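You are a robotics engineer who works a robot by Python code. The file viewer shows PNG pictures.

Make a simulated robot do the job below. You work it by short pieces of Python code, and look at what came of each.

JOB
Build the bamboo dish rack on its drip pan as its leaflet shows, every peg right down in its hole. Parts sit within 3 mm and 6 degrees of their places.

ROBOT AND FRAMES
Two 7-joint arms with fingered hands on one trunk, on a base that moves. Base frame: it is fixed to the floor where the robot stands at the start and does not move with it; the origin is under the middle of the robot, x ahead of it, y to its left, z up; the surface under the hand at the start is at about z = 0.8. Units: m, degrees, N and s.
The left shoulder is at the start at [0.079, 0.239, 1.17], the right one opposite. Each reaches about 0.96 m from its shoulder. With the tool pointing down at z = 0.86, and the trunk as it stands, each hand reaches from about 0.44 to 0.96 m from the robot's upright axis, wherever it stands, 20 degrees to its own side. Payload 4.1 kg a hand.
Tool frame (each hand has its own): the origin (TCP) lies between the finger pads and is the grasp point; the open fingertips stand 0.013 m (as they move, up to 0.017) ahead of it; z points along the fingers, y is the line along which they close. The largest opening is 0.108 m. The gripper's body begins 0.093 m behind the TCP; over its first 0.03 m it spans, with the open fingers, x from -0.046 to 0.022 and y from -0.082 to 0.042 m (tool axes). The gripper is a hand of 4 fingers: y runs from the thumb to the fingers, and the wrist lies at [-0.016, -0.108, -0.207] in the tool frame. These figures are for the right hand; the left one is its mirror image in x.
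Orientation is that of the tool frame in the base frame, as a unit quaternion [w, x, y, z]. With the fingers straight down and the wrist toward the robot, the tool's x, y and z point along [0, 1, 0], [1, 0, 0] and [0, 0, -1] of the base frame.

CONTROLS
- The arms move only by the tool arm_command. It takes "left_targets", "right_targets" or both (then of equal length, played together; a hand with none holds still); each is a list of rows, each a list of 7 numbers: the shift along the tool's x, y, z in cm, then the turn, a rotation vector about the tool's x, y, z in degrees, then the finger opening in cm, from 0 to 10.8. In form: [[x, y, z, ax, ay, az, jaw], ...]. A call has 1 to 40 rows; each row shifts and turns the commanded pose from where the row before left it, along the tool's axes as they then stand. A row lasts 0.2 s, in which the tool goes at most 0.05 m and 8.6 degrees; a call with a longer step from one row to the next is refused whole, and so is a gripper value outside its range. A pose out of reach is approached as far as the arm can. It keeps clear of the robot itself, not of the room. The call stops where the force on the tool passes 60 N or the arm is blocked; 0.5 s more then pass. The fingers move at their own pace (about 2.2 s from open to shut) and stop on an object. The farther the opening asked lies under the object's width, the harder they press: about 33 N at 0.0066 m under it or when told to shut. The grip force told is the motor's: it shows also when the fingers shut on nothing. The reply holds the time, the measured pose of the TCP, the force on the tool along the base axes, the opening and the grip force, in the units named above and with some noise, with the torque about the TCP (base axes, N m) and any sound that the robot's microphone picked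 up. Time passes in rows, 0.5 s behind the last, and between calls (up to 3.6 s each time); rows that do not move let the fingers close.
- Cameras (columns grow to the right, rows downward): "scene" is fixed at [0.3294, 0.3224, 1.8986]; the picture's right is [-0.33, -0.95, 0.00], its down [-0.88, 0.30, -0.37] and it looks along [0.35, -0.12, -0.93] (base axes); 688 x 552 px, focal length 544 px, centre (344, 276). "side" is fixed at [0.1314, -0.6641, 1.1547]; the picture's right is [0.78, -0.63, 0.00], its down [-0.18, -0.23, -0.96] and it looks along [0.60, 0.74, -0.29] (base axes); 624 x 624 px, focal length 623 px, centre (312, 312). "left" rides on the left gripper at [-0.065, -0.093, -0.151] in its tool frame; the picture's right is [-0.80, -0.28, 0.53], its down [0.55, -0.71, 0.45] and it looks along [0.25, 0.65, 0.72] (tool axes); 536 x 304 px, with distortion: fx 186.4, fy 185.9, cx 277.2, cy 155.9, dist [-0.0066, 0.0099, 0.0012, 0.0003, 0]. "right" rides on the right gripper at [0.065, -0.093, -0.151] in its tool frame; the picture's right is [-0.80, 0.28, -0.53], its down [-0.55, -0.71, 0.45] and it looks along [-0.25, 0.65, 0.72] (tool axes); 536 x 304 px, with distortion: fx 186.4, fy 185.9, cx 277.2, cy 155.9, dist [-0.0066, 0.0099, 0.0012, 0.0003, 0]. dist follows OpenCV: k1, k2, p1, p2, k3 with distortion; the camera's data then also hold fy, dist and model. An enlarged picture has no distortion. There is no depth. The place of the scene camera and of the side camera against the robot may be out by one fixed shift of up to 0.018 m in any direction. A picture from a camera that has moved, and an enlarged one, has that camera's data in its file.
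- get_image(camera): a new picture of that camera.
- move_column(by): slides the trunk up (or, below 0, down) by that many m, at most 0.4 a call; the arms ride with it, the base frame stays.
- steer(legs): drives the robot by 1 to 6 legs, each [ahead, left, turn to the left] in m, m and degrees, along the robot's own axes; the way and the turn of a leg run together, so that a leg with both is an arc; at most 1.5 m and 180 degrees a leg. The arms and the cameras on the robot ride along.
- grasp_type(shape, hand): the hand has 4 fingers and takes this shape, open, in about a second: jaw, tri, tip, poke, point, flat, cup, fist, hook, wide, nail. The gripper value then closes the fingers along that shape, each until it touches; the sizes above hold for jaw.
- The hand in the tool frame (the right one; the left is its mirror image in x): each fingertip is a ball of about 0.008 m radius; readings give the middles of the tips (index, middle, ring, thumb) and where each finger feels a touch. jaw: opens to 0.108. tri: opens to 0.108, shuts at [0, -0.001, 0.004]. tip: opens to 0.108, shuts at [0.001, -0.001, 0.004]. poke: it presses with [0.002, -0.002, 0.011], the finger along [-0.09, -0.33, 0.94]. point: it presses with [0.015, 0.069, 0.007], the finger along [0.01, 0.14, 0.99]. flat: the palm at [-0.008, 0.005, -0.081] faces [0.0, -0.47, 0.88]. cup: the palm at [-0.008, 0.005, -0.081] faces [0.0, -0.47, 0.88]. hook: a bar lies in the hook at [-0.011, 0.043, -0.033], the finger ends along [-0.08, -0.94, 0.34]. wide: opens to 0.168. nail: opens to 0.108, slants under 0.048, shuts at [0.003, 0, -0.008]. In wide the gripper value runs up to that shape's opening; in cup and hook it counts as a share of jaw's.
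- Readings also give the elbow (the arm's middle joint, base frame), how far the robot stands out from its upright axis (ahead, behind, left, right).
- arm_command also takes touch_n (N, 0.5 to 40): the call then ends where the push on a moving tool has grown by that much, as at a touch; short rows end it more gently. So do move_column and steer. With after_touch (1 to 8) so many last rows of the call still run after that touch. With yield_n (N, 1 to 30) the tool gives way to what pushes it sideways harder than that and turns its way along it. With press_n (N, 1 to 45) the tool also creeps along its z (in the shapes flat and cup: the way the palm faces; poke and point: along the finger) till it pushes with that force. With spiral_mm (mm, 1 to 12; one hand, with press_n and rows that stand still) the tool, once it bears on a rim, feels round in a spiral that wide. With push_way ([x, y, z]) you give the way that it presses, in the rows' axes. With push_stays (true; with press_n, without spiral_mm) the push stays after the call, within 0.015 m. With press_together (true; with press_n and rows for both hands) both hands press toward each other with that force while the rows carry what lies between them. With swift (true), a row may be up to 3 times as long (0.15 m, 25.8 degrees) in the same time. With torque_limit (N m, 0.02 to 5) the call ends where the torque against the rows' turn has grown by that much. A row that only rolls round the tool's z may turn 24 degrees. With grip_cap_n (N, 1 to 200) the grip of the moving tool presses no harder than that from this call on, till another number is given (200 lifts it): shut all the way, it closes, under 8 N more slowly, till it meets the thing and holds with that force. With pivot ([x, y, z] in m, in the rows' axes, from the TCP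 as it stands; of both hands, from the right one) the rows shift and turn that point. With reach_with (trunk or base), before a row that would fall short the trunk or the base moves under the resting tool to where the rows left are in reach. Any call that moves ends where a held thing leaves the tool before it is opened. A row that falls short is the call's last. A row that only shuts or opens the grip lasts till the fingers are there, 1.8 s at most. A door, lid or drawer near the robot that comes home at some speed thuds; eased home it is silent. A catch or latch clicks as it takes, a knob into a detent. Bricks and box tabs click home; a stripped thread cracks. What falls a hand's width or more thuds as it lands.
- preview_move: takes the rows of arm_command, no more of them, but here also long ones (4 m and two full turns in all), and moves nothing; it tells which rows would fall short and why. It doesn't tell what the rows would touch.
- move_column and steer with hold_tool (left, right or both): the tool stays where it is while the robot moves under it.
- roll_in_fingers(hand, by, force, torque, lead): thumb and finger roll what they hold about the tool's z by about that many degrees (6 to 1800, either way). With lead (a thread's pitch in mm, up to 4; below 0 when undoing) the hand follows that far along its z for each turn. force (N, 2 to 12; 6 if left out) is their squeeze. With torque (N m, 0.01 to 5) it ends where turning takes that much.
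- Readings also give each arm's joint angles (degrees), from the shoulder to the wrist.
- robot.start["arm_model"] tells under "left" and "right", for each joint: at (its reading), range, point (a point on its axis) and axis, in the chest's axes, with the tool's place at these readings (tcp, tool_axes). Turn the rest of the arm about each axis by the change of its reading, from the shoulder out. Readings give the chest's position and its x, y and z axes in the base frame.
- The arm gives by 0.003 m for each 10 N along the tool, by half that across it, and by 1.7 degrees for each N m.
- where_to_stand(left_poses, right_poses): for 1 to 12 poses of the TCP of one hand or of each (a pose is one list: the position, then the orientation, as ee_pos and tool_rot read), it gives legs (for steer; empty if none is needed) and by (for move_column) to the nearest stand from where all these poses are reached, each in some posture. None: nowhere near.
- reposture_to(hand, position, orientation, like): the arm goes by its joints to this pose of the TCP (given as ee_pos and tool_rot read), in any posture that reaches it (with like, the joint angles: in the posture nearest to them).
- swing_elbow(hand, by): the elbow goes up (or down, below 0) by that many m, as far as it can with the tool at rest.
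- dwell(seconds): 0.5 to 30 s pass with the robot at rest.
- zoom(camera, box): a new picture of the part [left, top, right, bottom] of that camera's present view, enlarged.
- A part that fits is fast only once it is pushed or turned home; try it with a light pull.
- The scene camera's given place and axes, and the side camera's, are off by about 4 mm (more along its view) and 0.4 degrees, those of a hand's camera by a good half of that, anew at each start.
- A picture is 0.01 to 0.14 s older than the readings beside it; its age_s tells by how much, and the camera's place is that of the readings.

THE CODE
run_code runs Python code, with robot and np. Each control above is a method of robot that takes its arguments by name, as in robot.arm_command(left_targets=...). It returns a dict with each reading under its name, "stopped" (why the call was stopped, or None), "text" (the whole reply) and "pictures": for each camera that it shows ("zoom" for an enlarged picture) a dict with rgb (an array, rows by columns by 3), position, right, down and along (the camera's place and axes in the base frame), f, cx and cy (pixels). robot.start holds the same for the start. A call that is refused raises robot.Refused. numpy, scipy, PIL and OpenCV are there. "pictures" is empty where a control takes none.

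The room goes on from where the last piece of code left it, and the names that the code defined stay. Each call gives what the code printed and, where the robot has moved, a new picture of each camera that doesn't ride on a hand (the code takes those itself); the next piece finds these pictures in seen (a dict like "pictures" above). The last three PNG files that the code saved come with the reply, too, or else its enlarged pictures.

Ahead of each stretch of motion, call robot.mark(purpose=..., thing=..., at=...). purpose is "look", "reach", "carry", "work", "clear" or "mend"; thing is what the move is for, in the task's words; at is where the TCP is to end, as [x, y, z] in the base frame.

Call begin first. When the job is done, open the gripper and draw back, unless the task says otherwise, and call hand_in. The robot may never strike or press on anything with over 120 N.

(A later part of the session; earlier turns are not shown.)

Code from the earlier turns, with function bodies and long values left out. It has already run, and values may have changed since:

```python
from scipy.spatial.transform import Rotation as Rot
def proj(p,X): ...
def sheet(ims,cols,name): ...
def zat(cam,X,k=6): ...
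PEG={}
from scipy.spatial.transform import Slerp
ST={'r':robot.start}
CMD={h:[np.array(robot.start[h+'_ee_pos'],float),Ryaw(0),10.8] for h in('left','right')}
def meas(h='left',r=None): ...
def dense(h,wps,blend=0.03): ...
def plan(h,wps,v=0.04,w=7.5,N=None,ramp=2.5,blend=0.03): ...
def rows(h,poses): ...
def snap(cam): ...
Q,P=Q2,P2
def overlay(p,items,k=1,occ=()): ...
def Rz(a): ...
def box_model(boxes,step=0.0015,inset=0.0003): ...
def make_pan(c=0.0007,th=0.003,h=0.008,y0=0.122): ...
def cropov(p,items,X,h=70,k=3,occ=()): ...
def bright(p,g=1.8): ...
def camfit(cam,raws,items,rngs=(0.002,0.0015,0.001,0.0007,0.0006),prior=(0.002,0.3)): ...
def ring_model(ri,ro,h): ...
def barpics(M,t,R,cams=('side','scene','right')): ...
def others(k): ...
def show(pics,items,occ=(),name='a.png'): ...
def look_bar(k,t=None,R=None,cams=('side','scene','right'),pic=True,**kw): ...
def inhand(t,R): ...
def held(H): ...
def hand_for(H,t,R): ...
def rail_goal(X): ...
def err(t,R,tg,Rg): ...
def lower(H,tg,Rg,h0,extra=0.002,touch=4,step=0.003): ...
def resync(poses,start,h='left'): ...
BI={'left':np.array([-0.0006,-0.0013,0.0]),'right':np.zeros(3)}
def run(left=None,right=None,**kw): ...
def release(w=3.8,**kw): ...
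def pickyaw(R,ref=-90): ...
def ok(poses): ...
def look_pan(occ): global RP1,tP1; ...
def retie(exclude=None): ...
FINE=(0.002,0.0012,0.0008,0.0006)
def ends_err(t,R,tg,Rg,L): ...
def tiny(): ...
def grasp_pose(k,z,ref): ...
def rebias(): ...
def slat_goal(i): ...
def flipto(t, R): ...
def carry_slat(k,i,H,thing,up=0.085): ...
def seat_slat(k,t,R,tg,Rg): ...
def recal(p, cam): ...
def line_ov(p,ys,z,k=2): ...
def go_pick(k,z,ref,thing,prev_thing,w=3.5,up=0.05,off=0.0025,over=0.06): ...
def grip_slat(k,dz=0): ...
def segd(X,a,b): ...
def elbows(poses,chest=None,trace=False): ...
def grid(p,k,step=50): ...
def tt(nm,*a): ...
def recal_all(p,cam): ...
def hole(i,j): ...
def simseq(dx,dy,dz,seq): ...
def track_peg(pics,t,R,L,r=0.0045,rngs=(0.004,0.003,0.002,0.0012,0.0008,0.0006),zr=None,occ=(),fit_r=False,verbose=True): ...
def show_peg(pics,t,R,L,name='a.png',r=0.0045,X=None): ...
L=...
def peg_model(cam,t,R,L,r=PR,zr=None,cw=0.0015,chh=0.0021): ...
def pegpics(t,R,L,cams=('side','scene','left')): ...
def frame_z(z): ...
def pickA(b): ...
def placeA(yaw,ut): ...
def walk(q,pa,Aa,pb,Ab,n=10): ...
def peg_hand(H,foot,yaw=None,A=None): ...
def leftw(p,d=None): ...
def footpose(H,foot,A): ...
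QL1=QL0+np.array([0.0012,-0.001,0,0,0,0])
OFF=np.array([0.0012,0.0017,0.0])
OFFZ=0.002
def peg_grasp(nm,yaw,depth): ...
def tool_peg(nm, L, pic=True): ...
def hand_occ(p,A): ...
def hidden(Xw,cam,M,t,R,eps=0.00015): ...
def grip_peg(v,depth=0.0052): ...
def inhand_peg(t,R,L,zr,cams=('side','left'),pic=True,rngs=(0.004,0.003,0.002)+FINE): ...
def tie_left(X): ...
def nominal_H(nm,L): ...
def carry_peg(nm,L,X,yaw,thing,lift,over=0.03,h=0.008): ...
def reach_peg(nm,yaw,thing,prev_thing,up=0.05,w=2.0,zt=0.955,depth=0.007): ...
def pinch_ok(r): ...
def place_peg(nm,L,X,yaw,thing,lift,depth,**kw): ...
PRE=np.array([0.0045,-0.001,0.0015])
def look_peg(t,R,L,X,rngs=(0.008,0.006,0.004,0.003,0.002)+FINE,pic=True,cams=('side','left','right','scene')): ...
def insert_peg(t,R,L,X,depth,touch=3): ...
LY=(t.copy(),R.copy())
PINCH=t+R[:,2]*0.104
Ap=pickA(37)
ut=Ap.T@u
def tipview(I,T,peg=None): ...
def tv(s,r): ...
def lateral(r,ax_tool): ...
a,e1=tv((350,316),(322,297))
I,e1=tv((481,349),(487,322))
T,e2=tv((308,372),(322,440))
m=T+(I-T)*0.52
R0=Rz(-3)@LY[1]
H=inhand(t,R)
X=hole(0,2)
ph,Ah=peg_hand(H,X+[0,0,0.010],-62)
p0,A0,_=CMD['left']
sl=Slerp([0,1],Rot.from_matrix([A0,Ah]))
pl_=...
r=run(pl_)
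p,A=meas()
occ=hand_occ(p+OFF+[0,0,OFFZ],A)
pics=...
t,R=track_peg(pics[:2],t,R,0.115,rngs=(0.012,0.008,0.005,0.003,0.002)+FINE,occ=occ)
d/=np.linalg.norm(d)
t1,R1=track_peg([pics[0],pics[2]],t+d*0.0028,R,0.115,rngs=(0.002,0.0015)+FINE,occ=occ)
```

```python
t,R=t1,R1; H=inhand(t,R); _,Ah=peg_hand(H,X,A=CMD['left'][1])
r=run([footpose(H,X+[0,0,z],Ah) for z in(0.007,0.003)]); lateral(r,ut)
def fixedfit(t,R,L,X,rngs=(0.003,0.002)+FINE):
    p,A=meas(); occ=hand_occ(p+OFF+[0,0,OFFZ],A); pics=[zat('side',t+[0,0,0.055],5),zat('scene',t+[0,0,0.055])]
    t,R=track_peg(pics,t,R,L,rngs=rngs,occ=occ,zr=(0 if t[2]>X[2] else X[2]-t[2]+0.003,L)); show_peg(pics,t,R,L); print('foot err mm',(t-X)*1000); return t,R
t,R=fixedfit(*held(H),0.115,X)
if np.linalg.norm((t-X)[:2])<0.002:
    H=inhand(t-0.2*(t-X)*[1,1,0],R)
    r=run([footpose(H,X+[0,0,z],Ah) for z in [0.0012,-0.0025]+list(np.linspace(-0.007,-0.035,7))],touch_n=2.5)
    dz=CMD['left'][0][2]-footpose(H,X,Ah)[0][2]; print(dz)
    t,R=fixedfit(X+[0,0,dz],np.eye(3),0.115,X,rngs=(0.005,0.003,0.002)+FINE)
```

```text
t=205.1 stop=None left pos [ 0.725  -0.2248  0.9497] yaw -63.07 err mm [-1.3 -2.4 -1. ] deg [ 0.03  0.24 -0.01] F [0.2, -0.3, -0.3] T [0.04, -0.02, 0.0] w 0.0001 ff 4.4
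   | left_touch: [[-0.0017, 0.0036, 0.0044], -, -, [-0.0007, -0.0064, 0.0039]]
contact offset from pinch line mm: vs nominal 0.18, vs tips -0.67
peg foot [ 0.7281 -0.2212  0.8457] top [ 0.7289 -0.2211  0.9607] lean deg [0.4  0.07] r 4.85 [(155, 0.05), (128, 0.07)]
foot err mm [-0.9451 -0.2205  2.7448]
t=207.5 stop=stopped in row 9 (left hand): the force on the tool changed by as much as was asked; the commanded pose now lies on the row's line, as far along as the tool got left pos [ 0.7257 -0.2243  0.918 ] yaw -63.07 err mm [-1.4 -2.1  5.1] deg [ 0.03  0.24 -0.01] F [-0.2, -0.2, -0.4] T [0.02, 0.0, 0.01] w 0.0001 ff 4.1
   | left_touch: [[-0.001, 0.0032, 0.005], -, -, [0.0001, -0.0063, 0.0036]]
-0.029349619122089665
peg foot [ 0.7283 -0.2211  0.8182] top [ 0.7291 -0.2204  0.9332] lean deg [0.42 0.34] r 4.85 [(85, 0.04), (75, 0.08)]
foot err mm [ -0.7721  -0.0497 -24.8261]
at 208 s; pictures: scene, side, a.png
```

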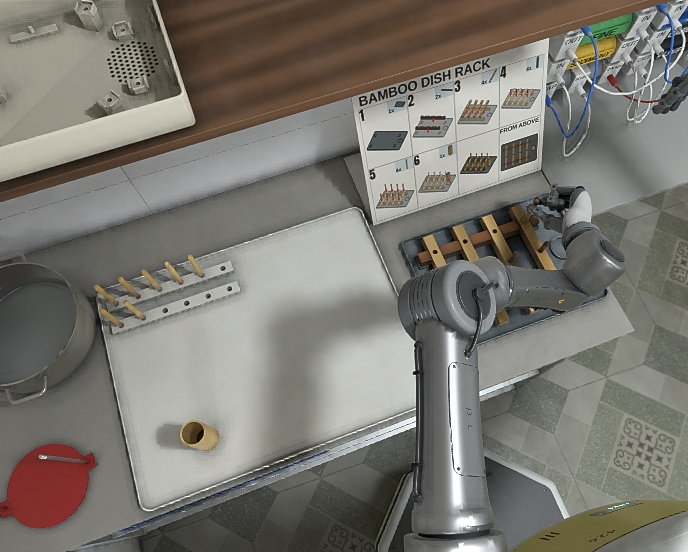

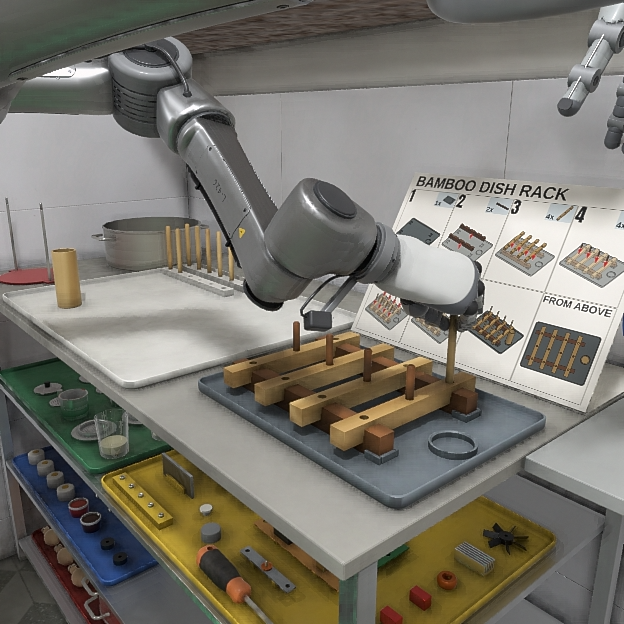

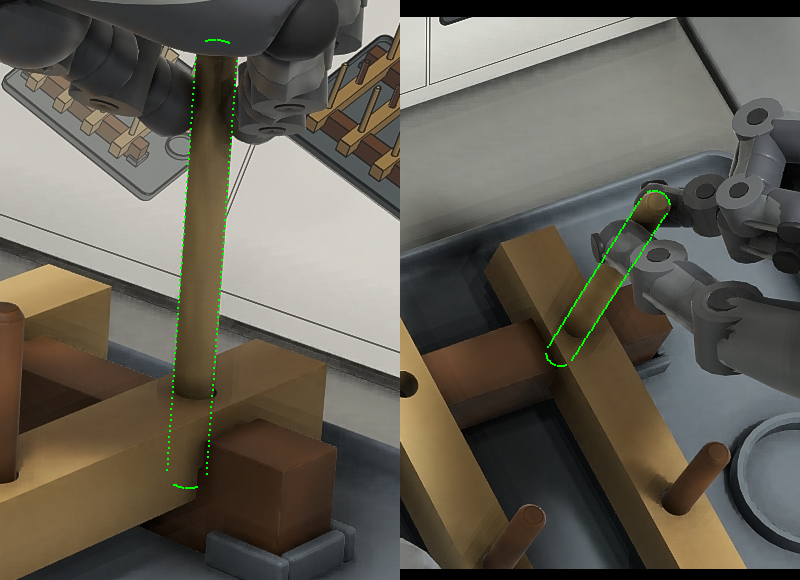

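```python
import inspect
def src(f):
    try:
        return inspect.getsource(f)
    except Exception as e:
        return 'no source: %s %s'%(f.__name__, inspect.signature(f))
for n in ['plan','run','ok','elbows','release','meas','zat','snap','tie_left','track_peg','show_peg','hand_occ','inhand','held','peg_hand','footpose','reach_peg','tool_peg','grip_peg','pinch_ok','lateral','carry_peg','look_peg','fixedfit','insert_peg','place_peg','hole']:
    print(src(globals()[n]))
print(CMD, BI)
print(PEG)
```

```text
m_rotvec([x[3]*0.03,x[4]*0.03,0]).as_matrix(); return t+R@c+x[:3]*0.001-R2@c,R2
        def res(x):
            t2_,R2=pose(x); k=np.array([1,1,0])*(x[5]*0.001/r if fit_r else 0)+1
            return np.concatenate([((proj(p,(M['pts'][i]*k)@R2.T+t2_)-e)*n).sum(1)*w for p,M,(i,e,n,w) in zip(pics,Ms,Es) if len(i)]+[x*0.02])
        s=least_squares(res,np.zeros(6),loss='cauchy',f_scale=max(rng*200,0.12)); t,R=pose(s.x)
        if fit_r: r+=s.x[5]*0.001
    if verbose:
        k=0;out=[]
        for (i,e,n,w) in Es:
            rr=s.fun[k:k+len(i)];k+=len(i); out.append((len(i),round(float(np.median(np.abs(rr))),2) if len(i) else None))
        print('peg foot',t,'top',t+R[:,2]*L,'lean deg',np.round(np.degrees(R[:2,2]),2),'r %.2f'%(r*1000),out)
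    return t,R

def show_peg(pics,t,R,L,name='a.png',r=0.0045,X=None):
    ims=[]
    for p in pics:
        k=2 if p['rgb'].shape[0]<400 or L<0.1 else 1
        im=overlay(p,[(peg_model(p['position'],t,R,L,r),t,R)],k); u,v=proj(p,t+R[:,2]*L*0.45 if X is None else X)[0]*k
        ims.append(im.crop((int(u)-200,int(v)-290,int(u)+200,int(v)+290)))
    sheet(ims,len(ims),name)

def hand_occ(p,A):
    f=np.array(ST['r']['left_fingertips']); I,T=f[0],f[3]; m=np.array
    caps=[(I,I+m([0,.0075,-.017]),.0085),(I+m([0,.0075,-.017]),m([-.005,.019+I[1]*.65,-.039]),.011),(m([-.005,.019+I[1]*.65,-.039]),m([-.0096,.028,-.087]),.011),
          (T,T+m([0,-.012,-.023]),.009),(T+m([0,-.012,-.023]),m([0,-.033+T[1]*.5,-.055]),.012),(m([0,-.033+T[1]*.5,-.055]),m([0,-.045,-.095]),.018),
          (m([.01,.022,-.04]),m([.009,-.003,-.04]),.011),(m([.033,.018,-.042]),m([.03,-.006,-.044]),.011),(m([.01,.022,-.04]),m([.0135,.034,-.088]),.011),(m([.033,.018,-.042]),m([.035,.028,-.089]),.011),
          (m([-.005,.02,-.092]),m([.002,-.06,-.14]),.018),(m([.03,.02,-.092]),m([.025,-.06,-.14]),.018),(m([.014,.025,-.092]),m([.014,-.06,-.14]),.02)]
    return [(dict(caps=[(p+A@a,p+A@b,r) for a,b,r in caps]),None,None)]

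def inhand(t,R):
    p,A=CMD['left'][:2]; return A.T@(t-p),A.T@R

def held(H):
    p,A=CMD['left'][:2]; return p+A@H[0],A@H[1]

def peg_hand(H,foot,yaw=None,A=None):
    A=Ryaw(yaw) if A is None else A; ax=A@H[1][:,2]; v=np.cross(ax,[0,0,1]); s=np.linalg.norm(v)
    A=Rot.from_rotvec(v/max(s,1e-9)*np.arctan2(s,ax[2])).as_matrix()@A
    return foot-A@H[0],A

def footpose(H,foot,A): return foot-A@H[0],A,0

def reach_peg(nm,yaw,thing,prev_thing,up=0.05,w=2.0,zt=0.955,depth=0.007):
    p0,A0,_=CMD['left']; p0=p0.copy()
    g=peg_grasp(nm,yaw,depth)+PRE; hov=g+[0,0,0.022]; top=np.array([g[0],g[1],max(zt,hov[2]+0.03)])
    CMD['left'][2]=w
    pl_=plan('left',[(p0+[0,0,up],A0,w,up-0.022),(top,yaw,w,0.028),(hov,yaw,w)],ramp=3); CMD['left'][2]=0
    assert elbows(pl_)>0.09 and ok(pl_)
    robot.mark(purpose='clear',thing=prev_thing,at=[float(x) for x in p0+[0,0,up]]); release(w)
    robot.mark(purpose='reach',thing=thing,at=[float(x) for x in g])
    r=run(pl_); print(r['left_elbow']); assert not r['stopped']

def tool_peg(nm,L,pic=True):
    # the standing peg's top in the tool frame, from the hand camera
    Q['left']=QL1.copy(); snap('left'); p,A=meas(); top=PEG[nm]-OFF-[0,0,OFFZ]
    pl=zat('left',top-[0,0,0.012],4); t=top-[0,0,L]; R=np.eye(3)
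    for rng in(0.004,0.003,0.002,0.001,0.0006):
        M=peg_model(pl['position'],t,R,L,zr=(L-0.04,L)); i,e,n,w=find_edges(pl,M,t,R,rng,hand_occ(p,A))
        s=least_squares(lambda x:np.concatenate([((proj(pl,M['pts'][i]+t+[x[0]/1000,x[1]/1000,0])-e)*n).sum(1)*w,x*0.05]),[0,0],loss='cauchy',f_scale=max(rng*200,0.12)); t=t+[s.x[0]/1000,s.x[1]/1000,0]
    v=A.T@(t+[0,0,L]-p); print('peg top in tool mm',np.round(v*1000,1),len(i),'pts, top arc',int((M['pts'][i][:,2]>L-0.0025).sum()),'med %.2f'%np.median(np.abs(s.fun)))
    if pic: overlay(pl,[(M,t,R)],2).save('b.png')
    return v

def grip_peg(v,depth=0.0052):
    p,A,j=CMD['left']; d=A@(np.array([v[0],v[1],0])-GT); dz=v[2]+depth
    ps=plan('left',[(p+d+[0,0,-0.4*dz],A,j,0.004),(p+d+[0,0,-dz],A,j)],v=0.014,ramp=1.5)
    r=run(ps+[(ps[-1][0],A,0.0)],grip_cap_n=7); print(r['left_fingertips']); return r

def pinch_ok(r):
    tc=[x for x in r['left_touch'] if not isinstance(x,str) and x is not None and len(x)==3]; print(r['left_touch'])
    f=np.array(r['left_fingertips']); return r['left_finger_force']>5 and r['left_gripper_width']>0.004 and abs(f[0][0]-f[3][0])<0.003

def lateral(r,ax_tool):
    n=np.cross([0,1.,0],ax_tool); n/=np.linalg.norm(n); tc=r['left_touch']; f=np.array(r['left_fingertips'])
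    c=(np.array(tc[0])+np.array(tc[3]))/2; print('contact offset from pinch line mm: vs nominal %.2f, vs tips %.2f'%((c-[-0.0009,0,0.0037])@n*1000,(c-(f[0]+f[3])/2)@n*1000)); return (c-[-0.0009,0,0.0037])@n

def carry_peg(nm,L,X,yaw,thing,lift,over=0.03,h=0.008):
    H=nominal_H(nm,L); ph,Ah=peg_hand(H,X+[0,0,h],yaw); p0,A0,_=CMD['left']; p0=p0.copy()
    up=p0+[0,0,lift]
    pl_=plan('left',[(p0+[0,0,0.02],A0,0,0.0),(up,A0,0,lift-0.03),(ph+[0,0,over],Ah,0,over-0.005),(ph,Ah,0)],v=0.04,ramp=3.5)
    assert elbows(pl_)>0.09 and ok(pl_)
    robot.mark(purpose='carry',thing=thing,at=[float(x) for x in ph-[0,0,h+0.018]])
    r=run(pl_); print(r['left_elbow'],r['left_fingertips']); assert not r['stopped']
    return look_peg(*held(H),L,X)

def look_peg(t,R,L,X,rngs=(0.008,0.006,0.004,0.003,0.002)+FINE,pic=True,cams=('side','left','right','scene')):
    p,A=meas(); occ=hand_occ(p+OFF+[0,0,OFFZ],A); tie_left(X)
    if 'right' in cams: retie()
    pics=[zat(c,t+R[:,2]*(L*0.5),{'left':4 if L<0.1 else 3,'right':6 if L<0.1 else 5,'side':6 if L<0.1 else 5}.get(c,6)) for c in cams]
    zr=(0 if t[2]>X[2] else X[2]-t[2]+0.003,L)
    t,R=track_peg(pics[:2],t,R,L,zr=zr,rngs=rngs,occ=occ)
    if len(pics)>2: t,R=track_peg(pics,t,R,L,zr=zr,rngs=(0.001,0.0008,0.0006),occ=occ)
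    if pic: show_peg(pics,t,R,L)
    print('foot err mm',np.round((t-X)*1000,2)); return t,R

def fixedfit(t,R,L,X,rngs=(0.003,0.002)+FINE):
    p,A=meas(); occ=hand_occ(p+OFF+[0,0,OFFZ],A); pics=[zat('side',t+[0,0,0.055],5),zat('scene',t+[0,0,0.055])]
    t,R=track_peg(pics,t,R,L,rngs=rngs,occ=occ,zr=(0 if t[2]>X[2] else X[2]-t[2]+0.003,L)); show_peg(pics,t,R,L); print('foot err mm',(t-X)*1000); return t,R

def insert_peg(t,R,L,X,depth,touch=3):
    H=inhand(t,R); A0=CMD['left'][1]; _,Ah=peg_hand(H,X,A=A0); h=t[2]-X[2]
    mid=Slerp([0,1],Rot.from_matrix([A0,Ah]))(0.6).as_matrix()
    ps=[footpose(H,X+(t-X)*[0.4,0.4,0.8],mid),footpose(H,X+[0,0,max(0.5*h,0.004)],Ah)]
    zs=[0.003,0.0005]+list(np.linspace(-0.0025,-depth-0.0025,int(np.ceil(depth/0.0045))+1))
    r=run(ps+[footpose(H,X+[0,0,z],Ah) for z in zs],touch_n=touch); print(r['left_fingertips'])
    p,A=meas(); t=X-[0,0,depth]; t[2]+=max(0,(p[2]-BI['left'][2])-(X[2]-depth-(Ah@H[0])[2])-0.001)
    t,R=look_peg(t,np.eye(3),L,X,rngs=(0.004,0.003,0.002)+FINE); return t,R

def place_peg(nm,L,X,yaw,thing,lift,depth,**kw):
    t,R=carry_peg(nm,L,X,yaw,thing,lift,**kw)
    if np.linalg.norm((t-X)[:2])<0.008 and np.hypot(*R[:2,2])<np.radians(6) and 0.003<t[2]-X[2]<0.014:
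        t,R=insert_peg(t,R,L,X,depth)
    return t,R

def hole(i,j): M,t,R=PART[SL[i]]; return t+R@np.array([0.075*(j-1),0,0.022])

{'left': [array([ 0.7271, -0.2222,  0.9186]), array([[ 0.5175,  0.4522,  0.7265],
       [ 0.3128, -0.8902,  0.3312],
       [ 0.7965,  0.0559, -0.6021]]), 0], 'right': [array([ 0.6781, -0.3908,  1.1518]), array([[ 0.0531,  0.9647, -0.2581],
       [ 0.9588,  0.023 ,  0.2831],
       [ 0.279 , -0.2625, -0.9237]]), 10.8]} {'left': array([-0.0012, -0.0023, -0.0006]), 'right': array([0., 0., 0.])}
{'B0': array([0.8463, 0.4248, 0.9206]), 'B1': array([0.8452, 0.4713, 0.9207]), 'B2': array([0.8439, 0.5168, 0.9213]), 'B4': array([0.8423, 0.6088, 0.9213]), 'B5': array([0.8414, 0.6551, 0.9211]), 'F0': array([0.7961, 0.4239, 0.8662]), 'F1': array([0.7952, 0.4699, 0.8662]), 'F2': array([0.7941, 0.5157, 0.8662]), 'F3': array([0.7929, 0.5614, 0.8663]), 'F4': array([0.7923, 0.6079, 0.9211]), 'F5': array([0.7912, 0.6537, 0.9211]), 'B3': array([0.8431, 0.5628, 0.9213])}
at 208 s; pictures: none, as the robot has not moved
```

```python
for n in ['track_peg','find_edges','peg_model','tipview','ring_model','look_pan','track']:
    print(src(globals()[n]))
from PIL import Image
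ps=[robot.get_image(camera=c)['pictures'][c] for c in ('scene','side','left')]
for p,n in zip(ps,('a.png','b.png','c.png')):
    im=Image.fromarray(p['rgb']); im.resize((im.width*2,im.height*2),Image.LANCZOS).save(n)
print({k:v for k,v in ST['r'].items() if k.startswith('left')})
```

```text
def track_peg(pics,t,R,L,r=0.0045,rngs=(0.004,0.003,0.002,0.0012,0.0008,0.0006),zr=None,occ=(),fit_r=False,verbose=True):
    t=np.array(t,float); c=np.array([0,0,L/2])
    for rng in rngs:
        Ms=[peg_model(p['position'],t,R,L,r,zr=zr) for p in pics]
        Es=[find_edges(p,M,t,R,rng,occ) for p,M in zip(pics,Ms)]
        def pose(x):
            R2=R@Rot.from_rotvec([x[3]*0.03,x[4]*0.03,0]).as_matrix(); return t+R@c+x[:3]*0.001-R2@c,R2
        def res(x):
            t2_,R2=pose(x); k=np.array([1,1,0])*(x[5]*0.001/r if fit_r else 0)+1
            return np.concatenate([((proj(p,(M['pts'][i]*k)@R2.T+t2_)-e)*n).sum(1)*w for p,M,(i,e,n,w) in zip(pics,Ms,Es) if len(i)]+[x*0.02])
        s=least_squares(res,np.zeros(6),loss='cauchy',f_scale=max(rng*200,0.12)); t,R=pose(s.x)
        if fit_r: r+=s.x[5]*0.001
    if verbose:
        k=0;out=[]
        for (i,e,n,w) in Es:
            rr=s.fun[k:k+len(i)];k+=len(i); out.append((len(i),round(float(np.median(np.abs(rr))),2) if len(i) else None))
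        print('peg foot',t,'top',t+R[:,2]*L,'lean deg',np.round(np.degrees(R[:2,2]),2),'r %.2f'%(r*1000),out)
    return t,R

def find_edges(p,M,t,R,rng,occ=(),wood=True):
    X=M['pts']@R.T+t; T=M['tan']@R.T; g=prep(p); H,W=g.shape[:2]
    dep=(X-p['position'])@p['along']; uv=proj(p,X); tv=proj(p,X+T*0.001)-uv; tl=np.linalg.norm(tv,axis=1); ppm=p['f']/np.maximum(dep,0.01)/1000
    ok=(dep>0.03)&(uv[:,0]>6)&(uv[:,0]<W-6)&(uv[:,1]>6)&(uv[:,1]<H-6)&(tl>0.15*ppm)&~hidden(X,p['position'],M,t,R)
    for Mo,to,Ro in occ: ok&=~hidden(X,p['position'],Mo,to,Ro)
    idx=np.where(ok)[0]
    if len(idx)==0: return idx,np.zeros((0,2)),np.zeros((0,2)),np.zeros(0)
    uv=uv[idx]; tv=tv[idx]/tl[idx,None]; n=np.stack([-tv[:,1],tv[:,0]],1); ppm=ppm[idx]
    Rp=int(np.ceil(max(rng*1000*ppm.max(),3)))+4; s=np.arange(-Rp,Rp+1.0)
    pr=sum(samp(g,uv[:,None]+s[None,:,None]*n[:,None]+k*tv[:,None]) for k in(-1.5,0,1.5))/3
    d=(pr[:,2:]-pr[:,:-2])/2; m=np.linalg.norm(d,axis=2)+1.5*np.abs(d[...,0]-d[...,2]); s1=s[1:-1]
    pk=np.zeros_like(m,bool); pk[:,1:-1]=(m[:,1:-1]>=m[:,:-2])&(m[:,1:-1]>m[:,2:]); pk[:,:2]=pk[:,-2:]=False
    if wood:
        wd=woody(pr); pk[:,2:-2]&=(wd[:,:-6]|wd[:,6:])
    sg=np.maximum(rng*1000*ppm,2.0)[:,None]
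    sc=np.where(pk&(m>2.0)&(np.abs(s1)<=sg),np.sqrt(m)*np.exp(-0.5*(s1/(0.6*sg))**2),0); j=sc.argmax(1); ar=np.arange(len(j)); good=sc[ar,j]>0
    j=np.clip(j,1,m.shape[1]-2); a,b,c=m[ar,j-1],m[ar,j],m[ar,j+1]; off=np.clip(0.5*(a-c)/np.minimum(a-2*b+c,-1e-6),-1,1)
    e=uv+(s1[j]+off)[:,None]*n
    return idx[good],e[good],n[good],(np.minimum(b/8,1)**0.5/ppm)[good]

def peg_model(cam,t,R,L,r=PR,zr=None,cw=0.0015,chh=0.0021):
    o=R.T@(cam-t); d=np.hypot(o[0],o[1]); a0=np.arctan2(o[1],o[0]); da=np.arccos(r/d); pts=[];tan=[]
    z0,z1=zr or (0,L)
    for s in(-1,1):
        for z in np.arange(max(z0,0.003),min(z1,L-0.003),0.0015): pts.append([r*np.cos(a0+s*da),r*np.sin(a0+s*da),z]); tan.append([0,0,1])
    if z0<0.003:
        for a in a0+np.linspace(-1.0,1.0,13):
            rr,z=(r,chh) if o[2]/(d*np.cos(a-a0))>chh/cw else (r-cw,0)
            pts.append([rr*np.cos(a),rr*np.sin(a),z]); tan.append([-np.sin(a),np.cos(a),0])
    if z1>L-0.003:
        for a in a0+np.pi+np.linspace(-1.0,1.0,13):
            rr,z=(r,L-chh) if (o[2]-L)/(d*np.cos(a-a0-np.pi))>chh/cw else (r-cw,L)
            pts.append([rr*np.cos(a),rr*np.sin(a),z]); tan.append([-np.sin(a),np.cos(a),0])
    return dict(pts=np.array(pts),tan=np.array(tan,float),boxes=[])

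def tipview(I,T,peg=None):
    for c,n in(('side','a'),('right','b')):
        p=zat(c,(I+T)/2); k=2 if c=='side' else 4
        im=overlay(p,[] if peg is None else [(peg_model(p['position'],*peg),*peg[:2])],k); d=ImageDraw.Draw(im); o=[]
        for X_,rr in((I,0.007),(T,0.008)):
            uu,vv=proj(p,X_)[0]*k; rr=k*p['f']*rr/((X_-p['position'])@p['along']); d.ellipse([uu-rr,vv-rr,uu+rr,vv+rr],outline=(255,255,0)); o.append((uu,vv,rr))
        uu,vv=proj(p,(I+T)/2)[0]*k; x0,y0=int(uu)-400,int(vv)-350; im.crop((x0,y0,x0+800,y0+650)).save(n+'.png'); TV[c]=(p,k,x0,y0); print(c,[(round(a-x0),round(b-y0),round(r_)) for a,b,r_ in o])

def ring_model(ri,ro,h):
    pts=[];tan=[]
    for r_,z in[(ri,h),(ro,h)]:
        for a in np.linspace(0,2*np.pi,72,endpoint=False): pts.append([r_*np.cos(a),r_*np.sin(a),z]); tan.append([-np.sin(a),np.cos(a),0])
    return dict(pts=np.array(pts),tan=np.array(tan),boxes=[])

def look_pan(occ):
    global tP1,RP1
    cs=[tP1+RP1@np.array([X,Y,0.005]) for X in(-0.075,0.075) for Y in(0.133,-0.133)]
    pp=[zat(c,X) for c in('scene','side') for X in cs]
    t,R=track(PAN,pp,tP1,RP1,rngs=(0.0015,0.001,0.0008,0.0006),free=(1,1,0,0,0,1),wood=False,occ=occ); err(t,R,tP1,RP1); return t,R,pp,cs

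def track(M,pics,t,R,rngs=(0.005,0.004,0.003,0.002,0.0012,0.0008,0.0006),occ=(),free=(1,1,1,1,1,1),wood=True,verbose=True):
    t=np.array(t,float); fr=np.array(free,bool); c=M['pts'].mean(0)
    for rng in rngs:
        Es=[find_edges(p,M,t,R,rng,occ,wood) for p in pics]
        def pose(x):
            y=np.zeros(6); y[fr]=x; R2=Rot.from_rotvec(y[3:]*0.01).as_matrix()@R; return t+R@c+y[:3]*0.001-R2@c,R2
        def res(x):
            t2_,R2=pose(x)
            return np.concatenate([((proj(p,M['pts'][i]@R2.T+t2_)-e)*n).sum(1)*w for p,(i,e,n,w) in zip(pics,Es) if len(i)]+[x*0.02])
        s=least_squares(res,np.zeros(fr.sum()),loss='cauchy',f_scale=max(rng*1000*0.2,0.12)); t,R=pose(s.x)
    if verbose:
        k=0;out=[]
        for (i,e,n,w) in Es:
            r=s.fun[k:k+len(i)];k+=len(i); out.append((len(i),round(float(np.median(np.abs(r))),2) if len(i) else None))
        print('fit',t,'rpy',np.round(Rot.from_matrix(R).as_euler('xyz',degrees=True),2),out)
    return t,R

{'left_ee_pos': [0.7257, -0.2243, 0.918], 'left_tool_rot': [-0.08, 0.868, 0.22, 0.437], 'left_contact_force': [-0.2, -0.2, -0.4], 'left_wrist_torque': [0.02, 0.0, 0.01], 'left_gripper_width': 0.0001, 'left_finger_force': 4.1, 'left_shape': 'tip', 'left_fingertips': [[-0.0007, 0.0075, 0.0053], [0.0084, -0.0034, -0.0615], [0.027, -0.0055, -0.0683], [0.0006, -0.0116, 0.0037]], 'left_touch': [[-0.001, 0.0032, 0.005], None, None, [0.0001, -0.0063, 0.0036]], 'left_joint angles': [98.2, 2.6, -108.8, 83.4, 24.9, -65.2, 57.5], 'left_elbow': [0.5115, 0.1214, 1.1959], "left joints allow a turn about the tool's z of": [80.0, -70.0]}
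at 208 s; pictures: a.png, b.png, c.png
```

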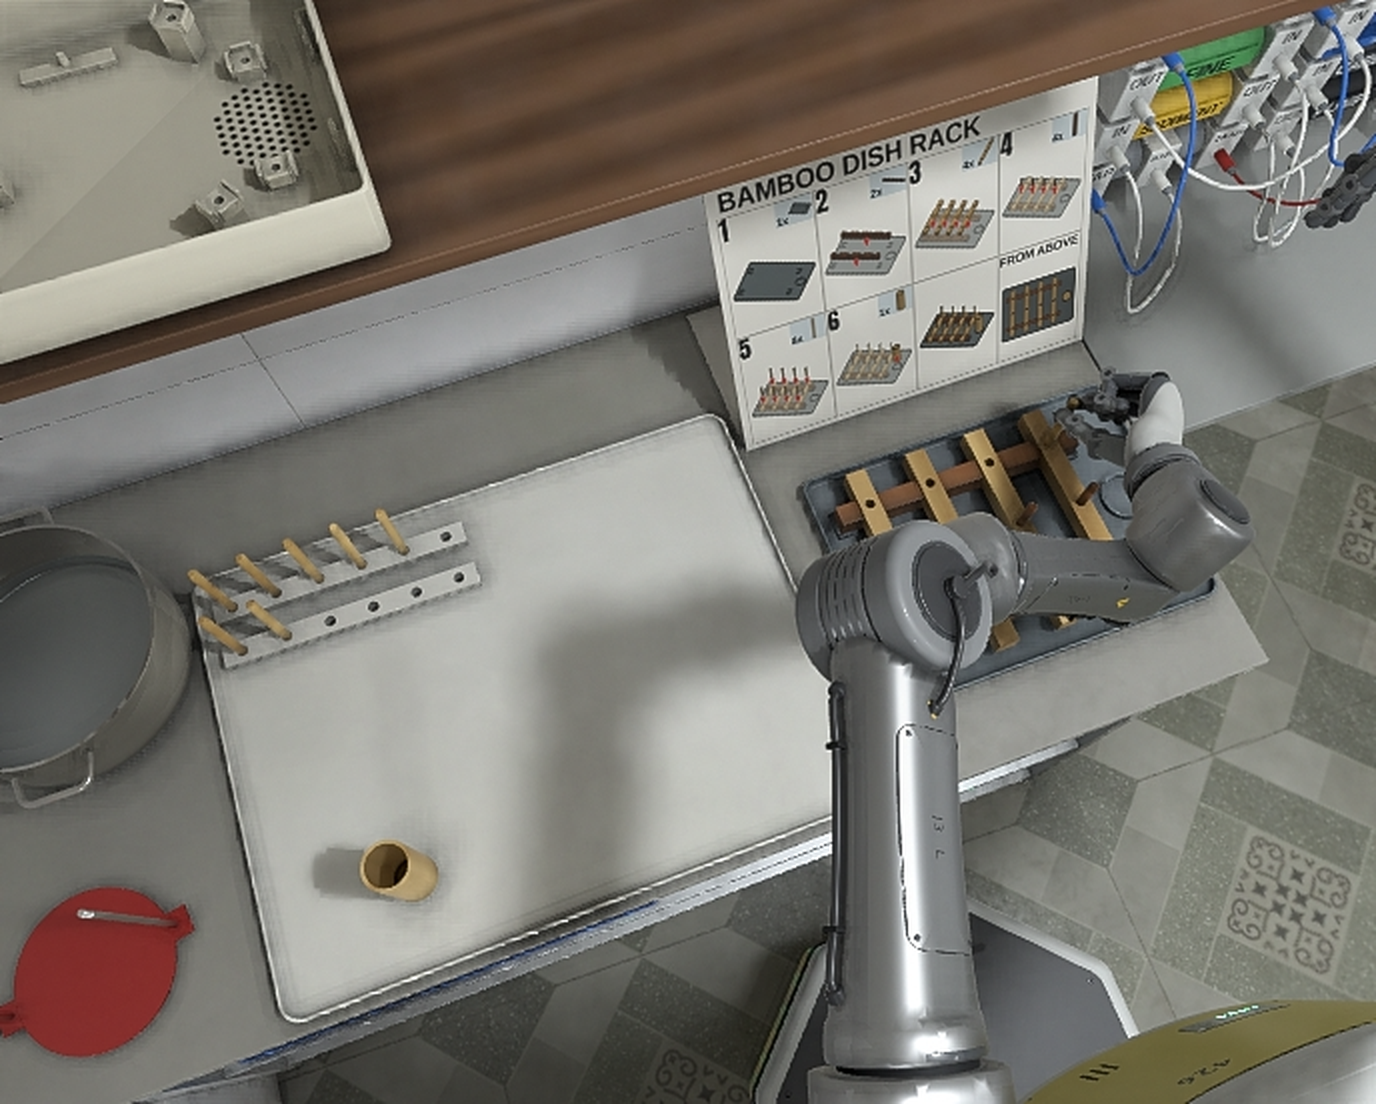

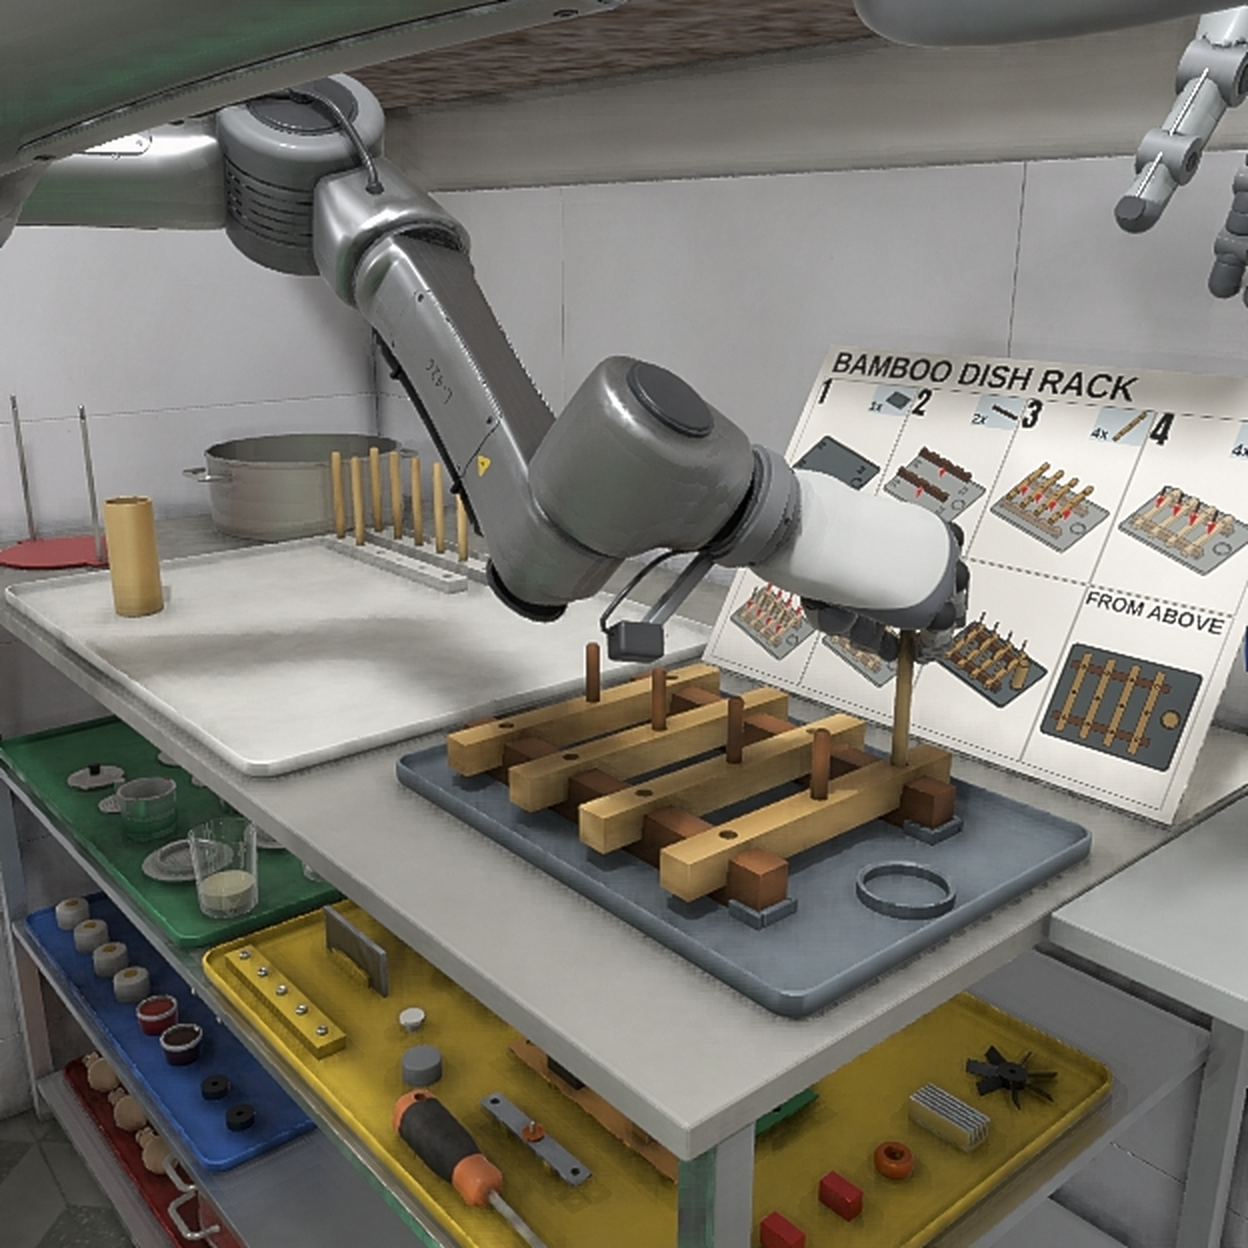

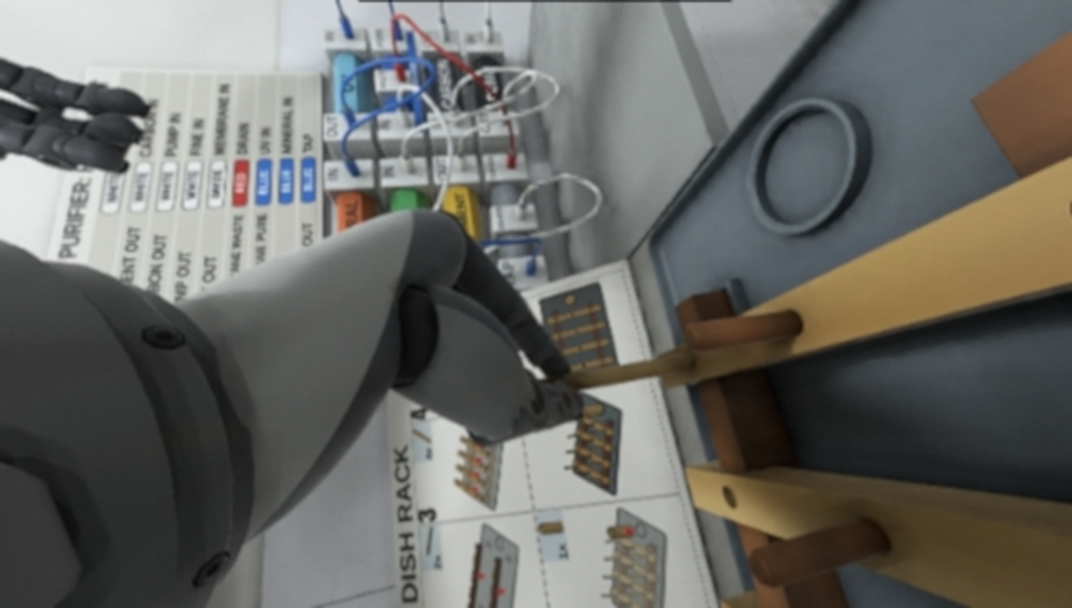

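```python
p0,A0,_=CMD['left']
robot.mark(purpose='clear',thing='long peg',at=[float(x) for x in p0+[0,0,0.06]])
r=release(2.2); print(r['left_fingertips'],r['left_touch'])
X=hole(0,2); L=0.115
t,R=look_peg(X-[0,0,0.028],np.eye(3),L,X,rngs=(0.005,0.004,0.003,0.002)+FINE)
```

```text
t=209.2 stop=None left pos [ 0.7256 -0.2243  0.9183] yaw -63.07 err mm [-1.5 -2.1 -0.3] deg [ 0.03  0.24 -0.01] F [-0.5, -0.5, -0.8] T [0.0, 0.01, 0.02] w 0.0199 ff 0.0
   | left_mean force: [-0.08, -0.17, -0.12]
   | right_mean force: [0.15, 0.19, -0.04]
Traceback (most recent call last):
  File "code93", line 3, in <module>
    r=release(2.2); print(r['left_fingertips'],r['left_touch'])
                                               ~^^^^^^^^^^^^^^
KeyError: 'left_touch'
at 209 s; pictures: scene, side
```

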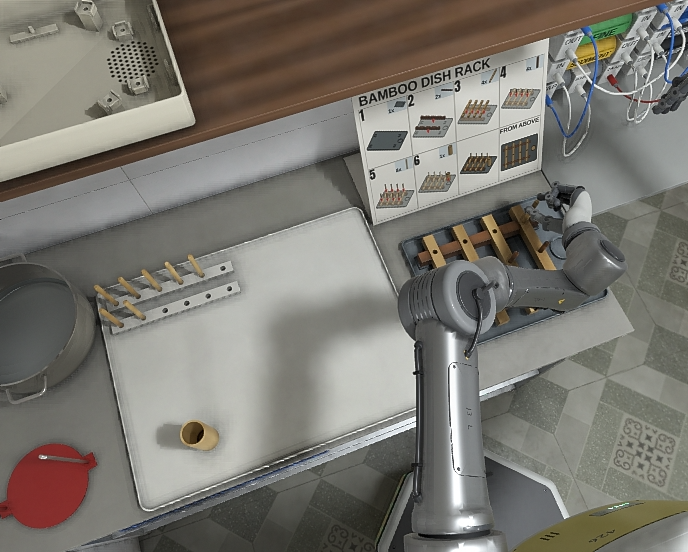

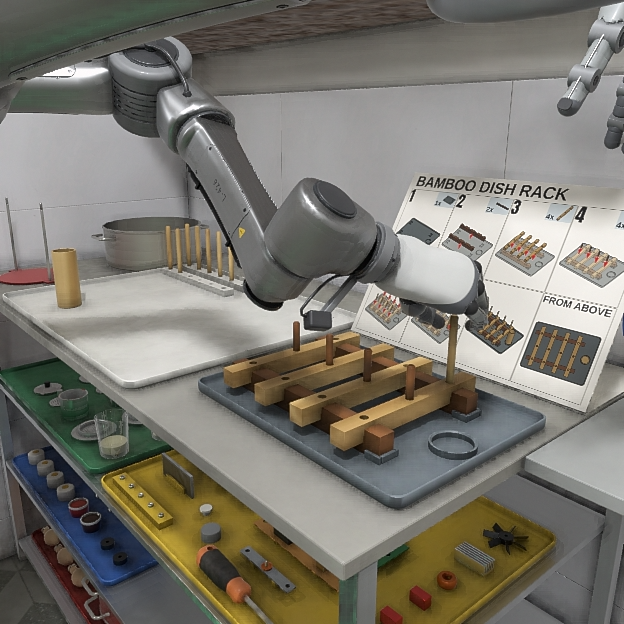

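```python
X=hole(0,2); L=0.115
t,R=look_peg(X-[0,0,0.028],np.eye(3),L,X,rngs=(0.005,0.004,0.003,0.002)+FINE,pic=False)
top=t+R[:,2]*L
ims=[]
for c,k in(('side',6),('scene',6),('right',6),('left',6)):
    p=zat(c,top,k); kk=2 if c in('side','scene') else 3
    im=overlay(p,[(peg_model(p['position'],t,R,L),t,R)],kk); u,v=proj(p,top)[0]*kk
    ims.append(im.crop((int(u)-350,int(v)-250,int(u)+350,int(v)+250)))
sheet(ims,2,'a.png')
```

```text
camfit left [-1.5741  1.4244  1.5425] [ 0.035 -0.024 -0.069] med 0.10813226362785107 422
camfit right [-0.6469 -1.0483  1.5457] [-0.0069 -0.0615 -0.0661] med 0.07305602382731839 1805
peg foot [ 0.7288 -0.2214  0.8151] top [ 0.7293 -0.2212  0.9301] lean deg [0.23 0.11] r 4.85 [(109, 0.06), (117, 0.06)]
peg foot [ 0.7292 -0.2212  0.8151] top [ 0.729  -0.2213  0.9301] lean deg [-0.12 -0.04] r 4.85 [(110, 0.07), (117, 0.06), (0, None), (68, 0.08)]
foot err mm [  0.14  -0.21 -27.93]
at 209 s; pictures: a.png
```

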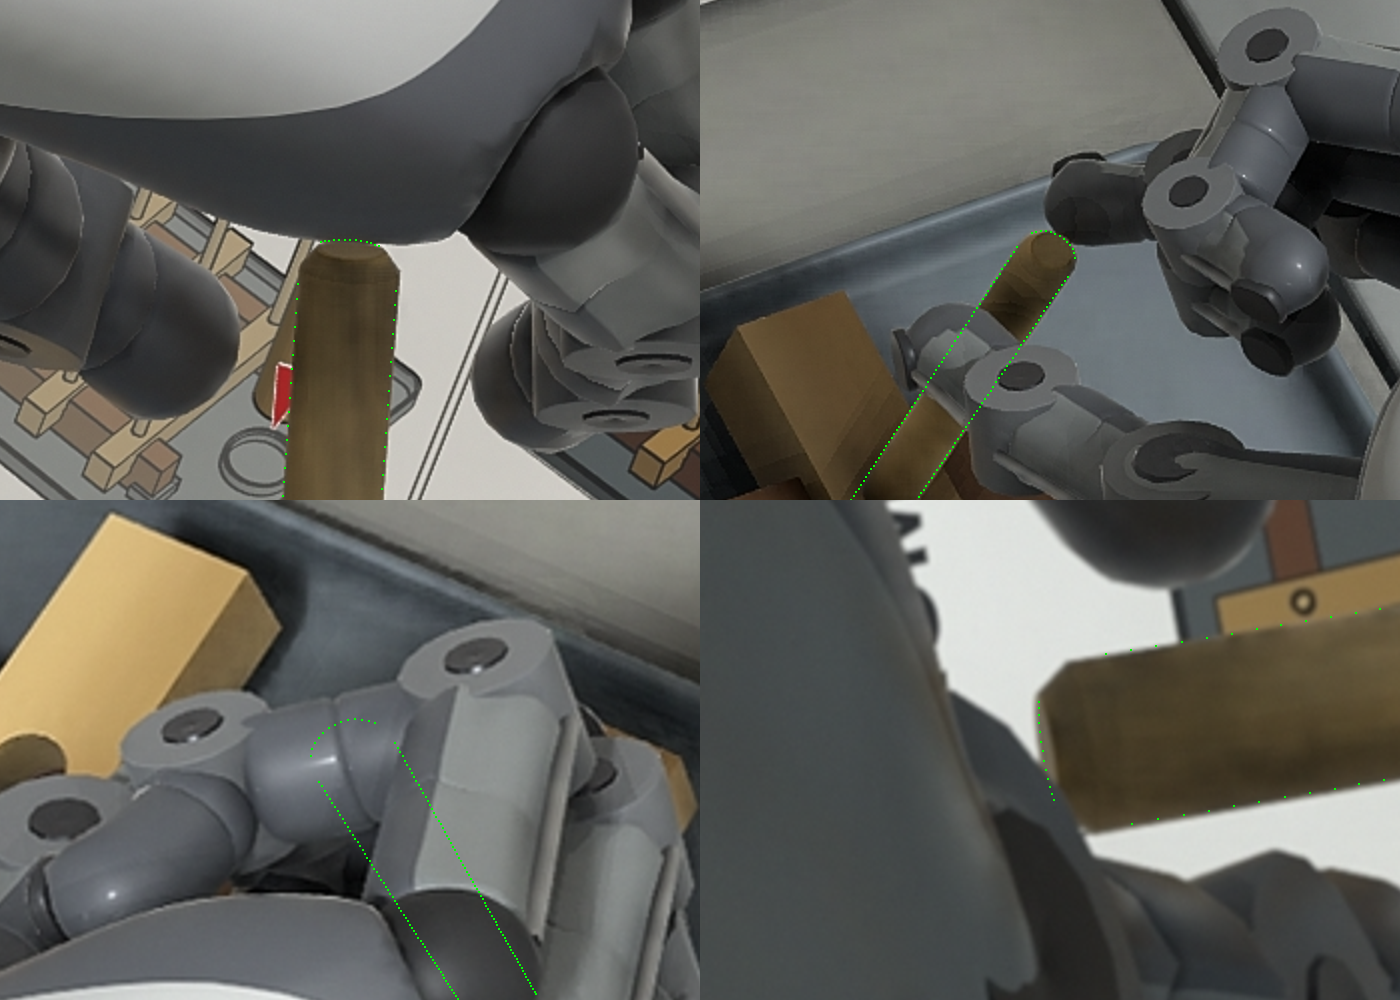

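```python
LONG={'B0':(0,2)}; LL=0.115
def plan_reach(nm,yaw,up=0.06,w=2.0,zt=0.975,depth=0.007,via=()):
    p0,A0,_=CMD['left']; p0=p0.copy()
    g=peg_grasp(nm,yaw,depth)+PRE; hov=g+[0,0,0.022]; top=np.array([g[0],g[1],max(zt,hov[2]+0.03)])
    j=CMD['left'][2]; CMD['left'][2]=max(j,w)
    pl_=plan('left',[(p0+[0,0,up],A0,w,up-0.025)]+list(via)+[(top,yaw,w,0.028),(hov,yaw,w)],ramp=3); CMD['left'][2]=j
    return pl_,g
pl_,g=plan_reach('B1',-20)
print(elbows(pl_,trace=True),ok(pl_))
print(np.array([p for p,_,_ in pl_]))
print(robot.preview_move(left_targets=rows('left',pl_))['text'])
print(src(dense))
```

```text
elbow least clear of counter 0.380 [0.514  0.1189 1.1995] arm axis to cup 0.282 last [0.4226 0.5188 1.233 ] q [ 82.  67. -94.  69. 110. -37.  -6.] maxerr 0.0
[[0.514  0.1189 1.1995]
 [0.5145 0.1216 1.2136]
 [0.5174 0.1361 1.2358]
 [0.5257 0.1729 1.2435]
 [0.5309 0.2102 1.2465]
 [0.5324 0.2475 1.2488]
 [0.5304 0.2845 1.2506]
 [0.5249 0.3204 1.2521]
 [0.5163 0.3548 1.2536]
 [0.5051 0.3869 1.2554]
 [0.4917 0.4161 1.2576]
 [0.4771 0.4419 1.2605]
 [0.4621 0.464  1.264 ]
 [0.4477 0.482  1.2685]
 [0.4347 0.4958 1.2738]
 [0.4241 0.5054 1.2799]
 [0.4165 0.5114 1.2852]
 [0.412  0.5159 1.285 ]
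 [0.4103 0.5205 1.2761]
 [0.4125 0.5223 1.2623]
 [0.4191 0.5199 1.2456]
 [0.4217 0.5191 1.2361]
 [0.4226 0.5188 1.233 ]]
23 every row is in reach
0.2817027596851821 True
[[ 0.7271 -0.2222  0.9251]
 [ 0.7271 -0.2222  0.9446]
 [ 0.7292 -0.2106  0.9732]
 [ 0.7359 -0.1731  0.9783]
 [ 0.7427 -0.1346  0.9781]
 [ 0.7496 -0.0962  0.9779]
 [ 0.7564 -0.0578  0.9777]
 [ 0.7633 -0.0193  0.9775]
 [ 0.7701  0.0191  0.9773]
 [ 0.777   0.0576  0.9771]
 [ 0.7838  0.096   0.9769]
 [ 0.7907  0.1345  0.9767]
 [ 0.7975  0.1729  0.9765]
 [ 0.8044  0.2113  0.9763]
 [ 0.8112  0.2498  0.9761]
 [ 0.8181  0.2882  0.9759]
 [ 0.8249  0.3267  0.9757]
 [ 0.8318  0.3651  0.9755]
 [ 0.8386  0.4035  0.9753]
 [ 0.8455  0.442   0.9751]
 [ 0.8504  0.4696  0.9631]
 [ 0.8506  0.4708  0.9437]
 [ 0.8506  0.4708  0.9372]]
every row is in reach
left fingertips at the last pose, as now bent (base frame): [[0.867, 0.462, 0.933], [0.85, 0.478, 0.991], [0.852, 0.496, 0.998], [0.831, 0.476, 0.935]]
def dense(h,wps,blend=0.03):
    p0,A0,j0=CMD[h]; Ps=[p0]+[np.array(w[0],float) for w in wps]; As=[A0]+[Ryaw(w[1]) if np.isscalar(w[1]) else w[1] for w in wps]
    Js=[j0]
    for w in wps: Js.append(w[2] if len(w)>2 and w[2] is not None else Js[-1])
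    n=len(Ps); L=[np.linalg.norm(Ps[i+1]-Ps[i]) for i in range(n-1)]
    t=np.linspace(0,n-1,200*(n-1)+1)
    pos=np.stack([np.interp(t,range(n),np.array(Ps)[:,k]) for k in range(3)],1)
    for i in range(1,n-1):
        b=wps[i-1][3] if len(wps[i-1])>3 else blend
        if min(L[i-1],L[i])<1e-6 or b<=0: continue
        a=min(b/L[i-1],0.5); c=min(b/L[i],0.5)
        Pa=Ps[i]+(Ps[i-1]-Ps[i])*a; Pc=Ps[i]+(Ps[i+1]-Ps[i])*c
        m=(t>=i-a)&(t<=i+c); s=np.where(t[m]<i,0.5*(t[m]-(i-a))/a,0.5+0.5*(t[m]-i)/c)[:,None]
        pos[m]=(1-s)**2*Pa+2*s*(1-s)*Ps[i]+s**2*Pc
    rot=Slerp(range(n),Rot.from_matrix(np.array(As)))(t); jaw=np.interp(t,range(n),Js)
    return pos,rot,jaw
at 209 s; pictures: scene, side
```

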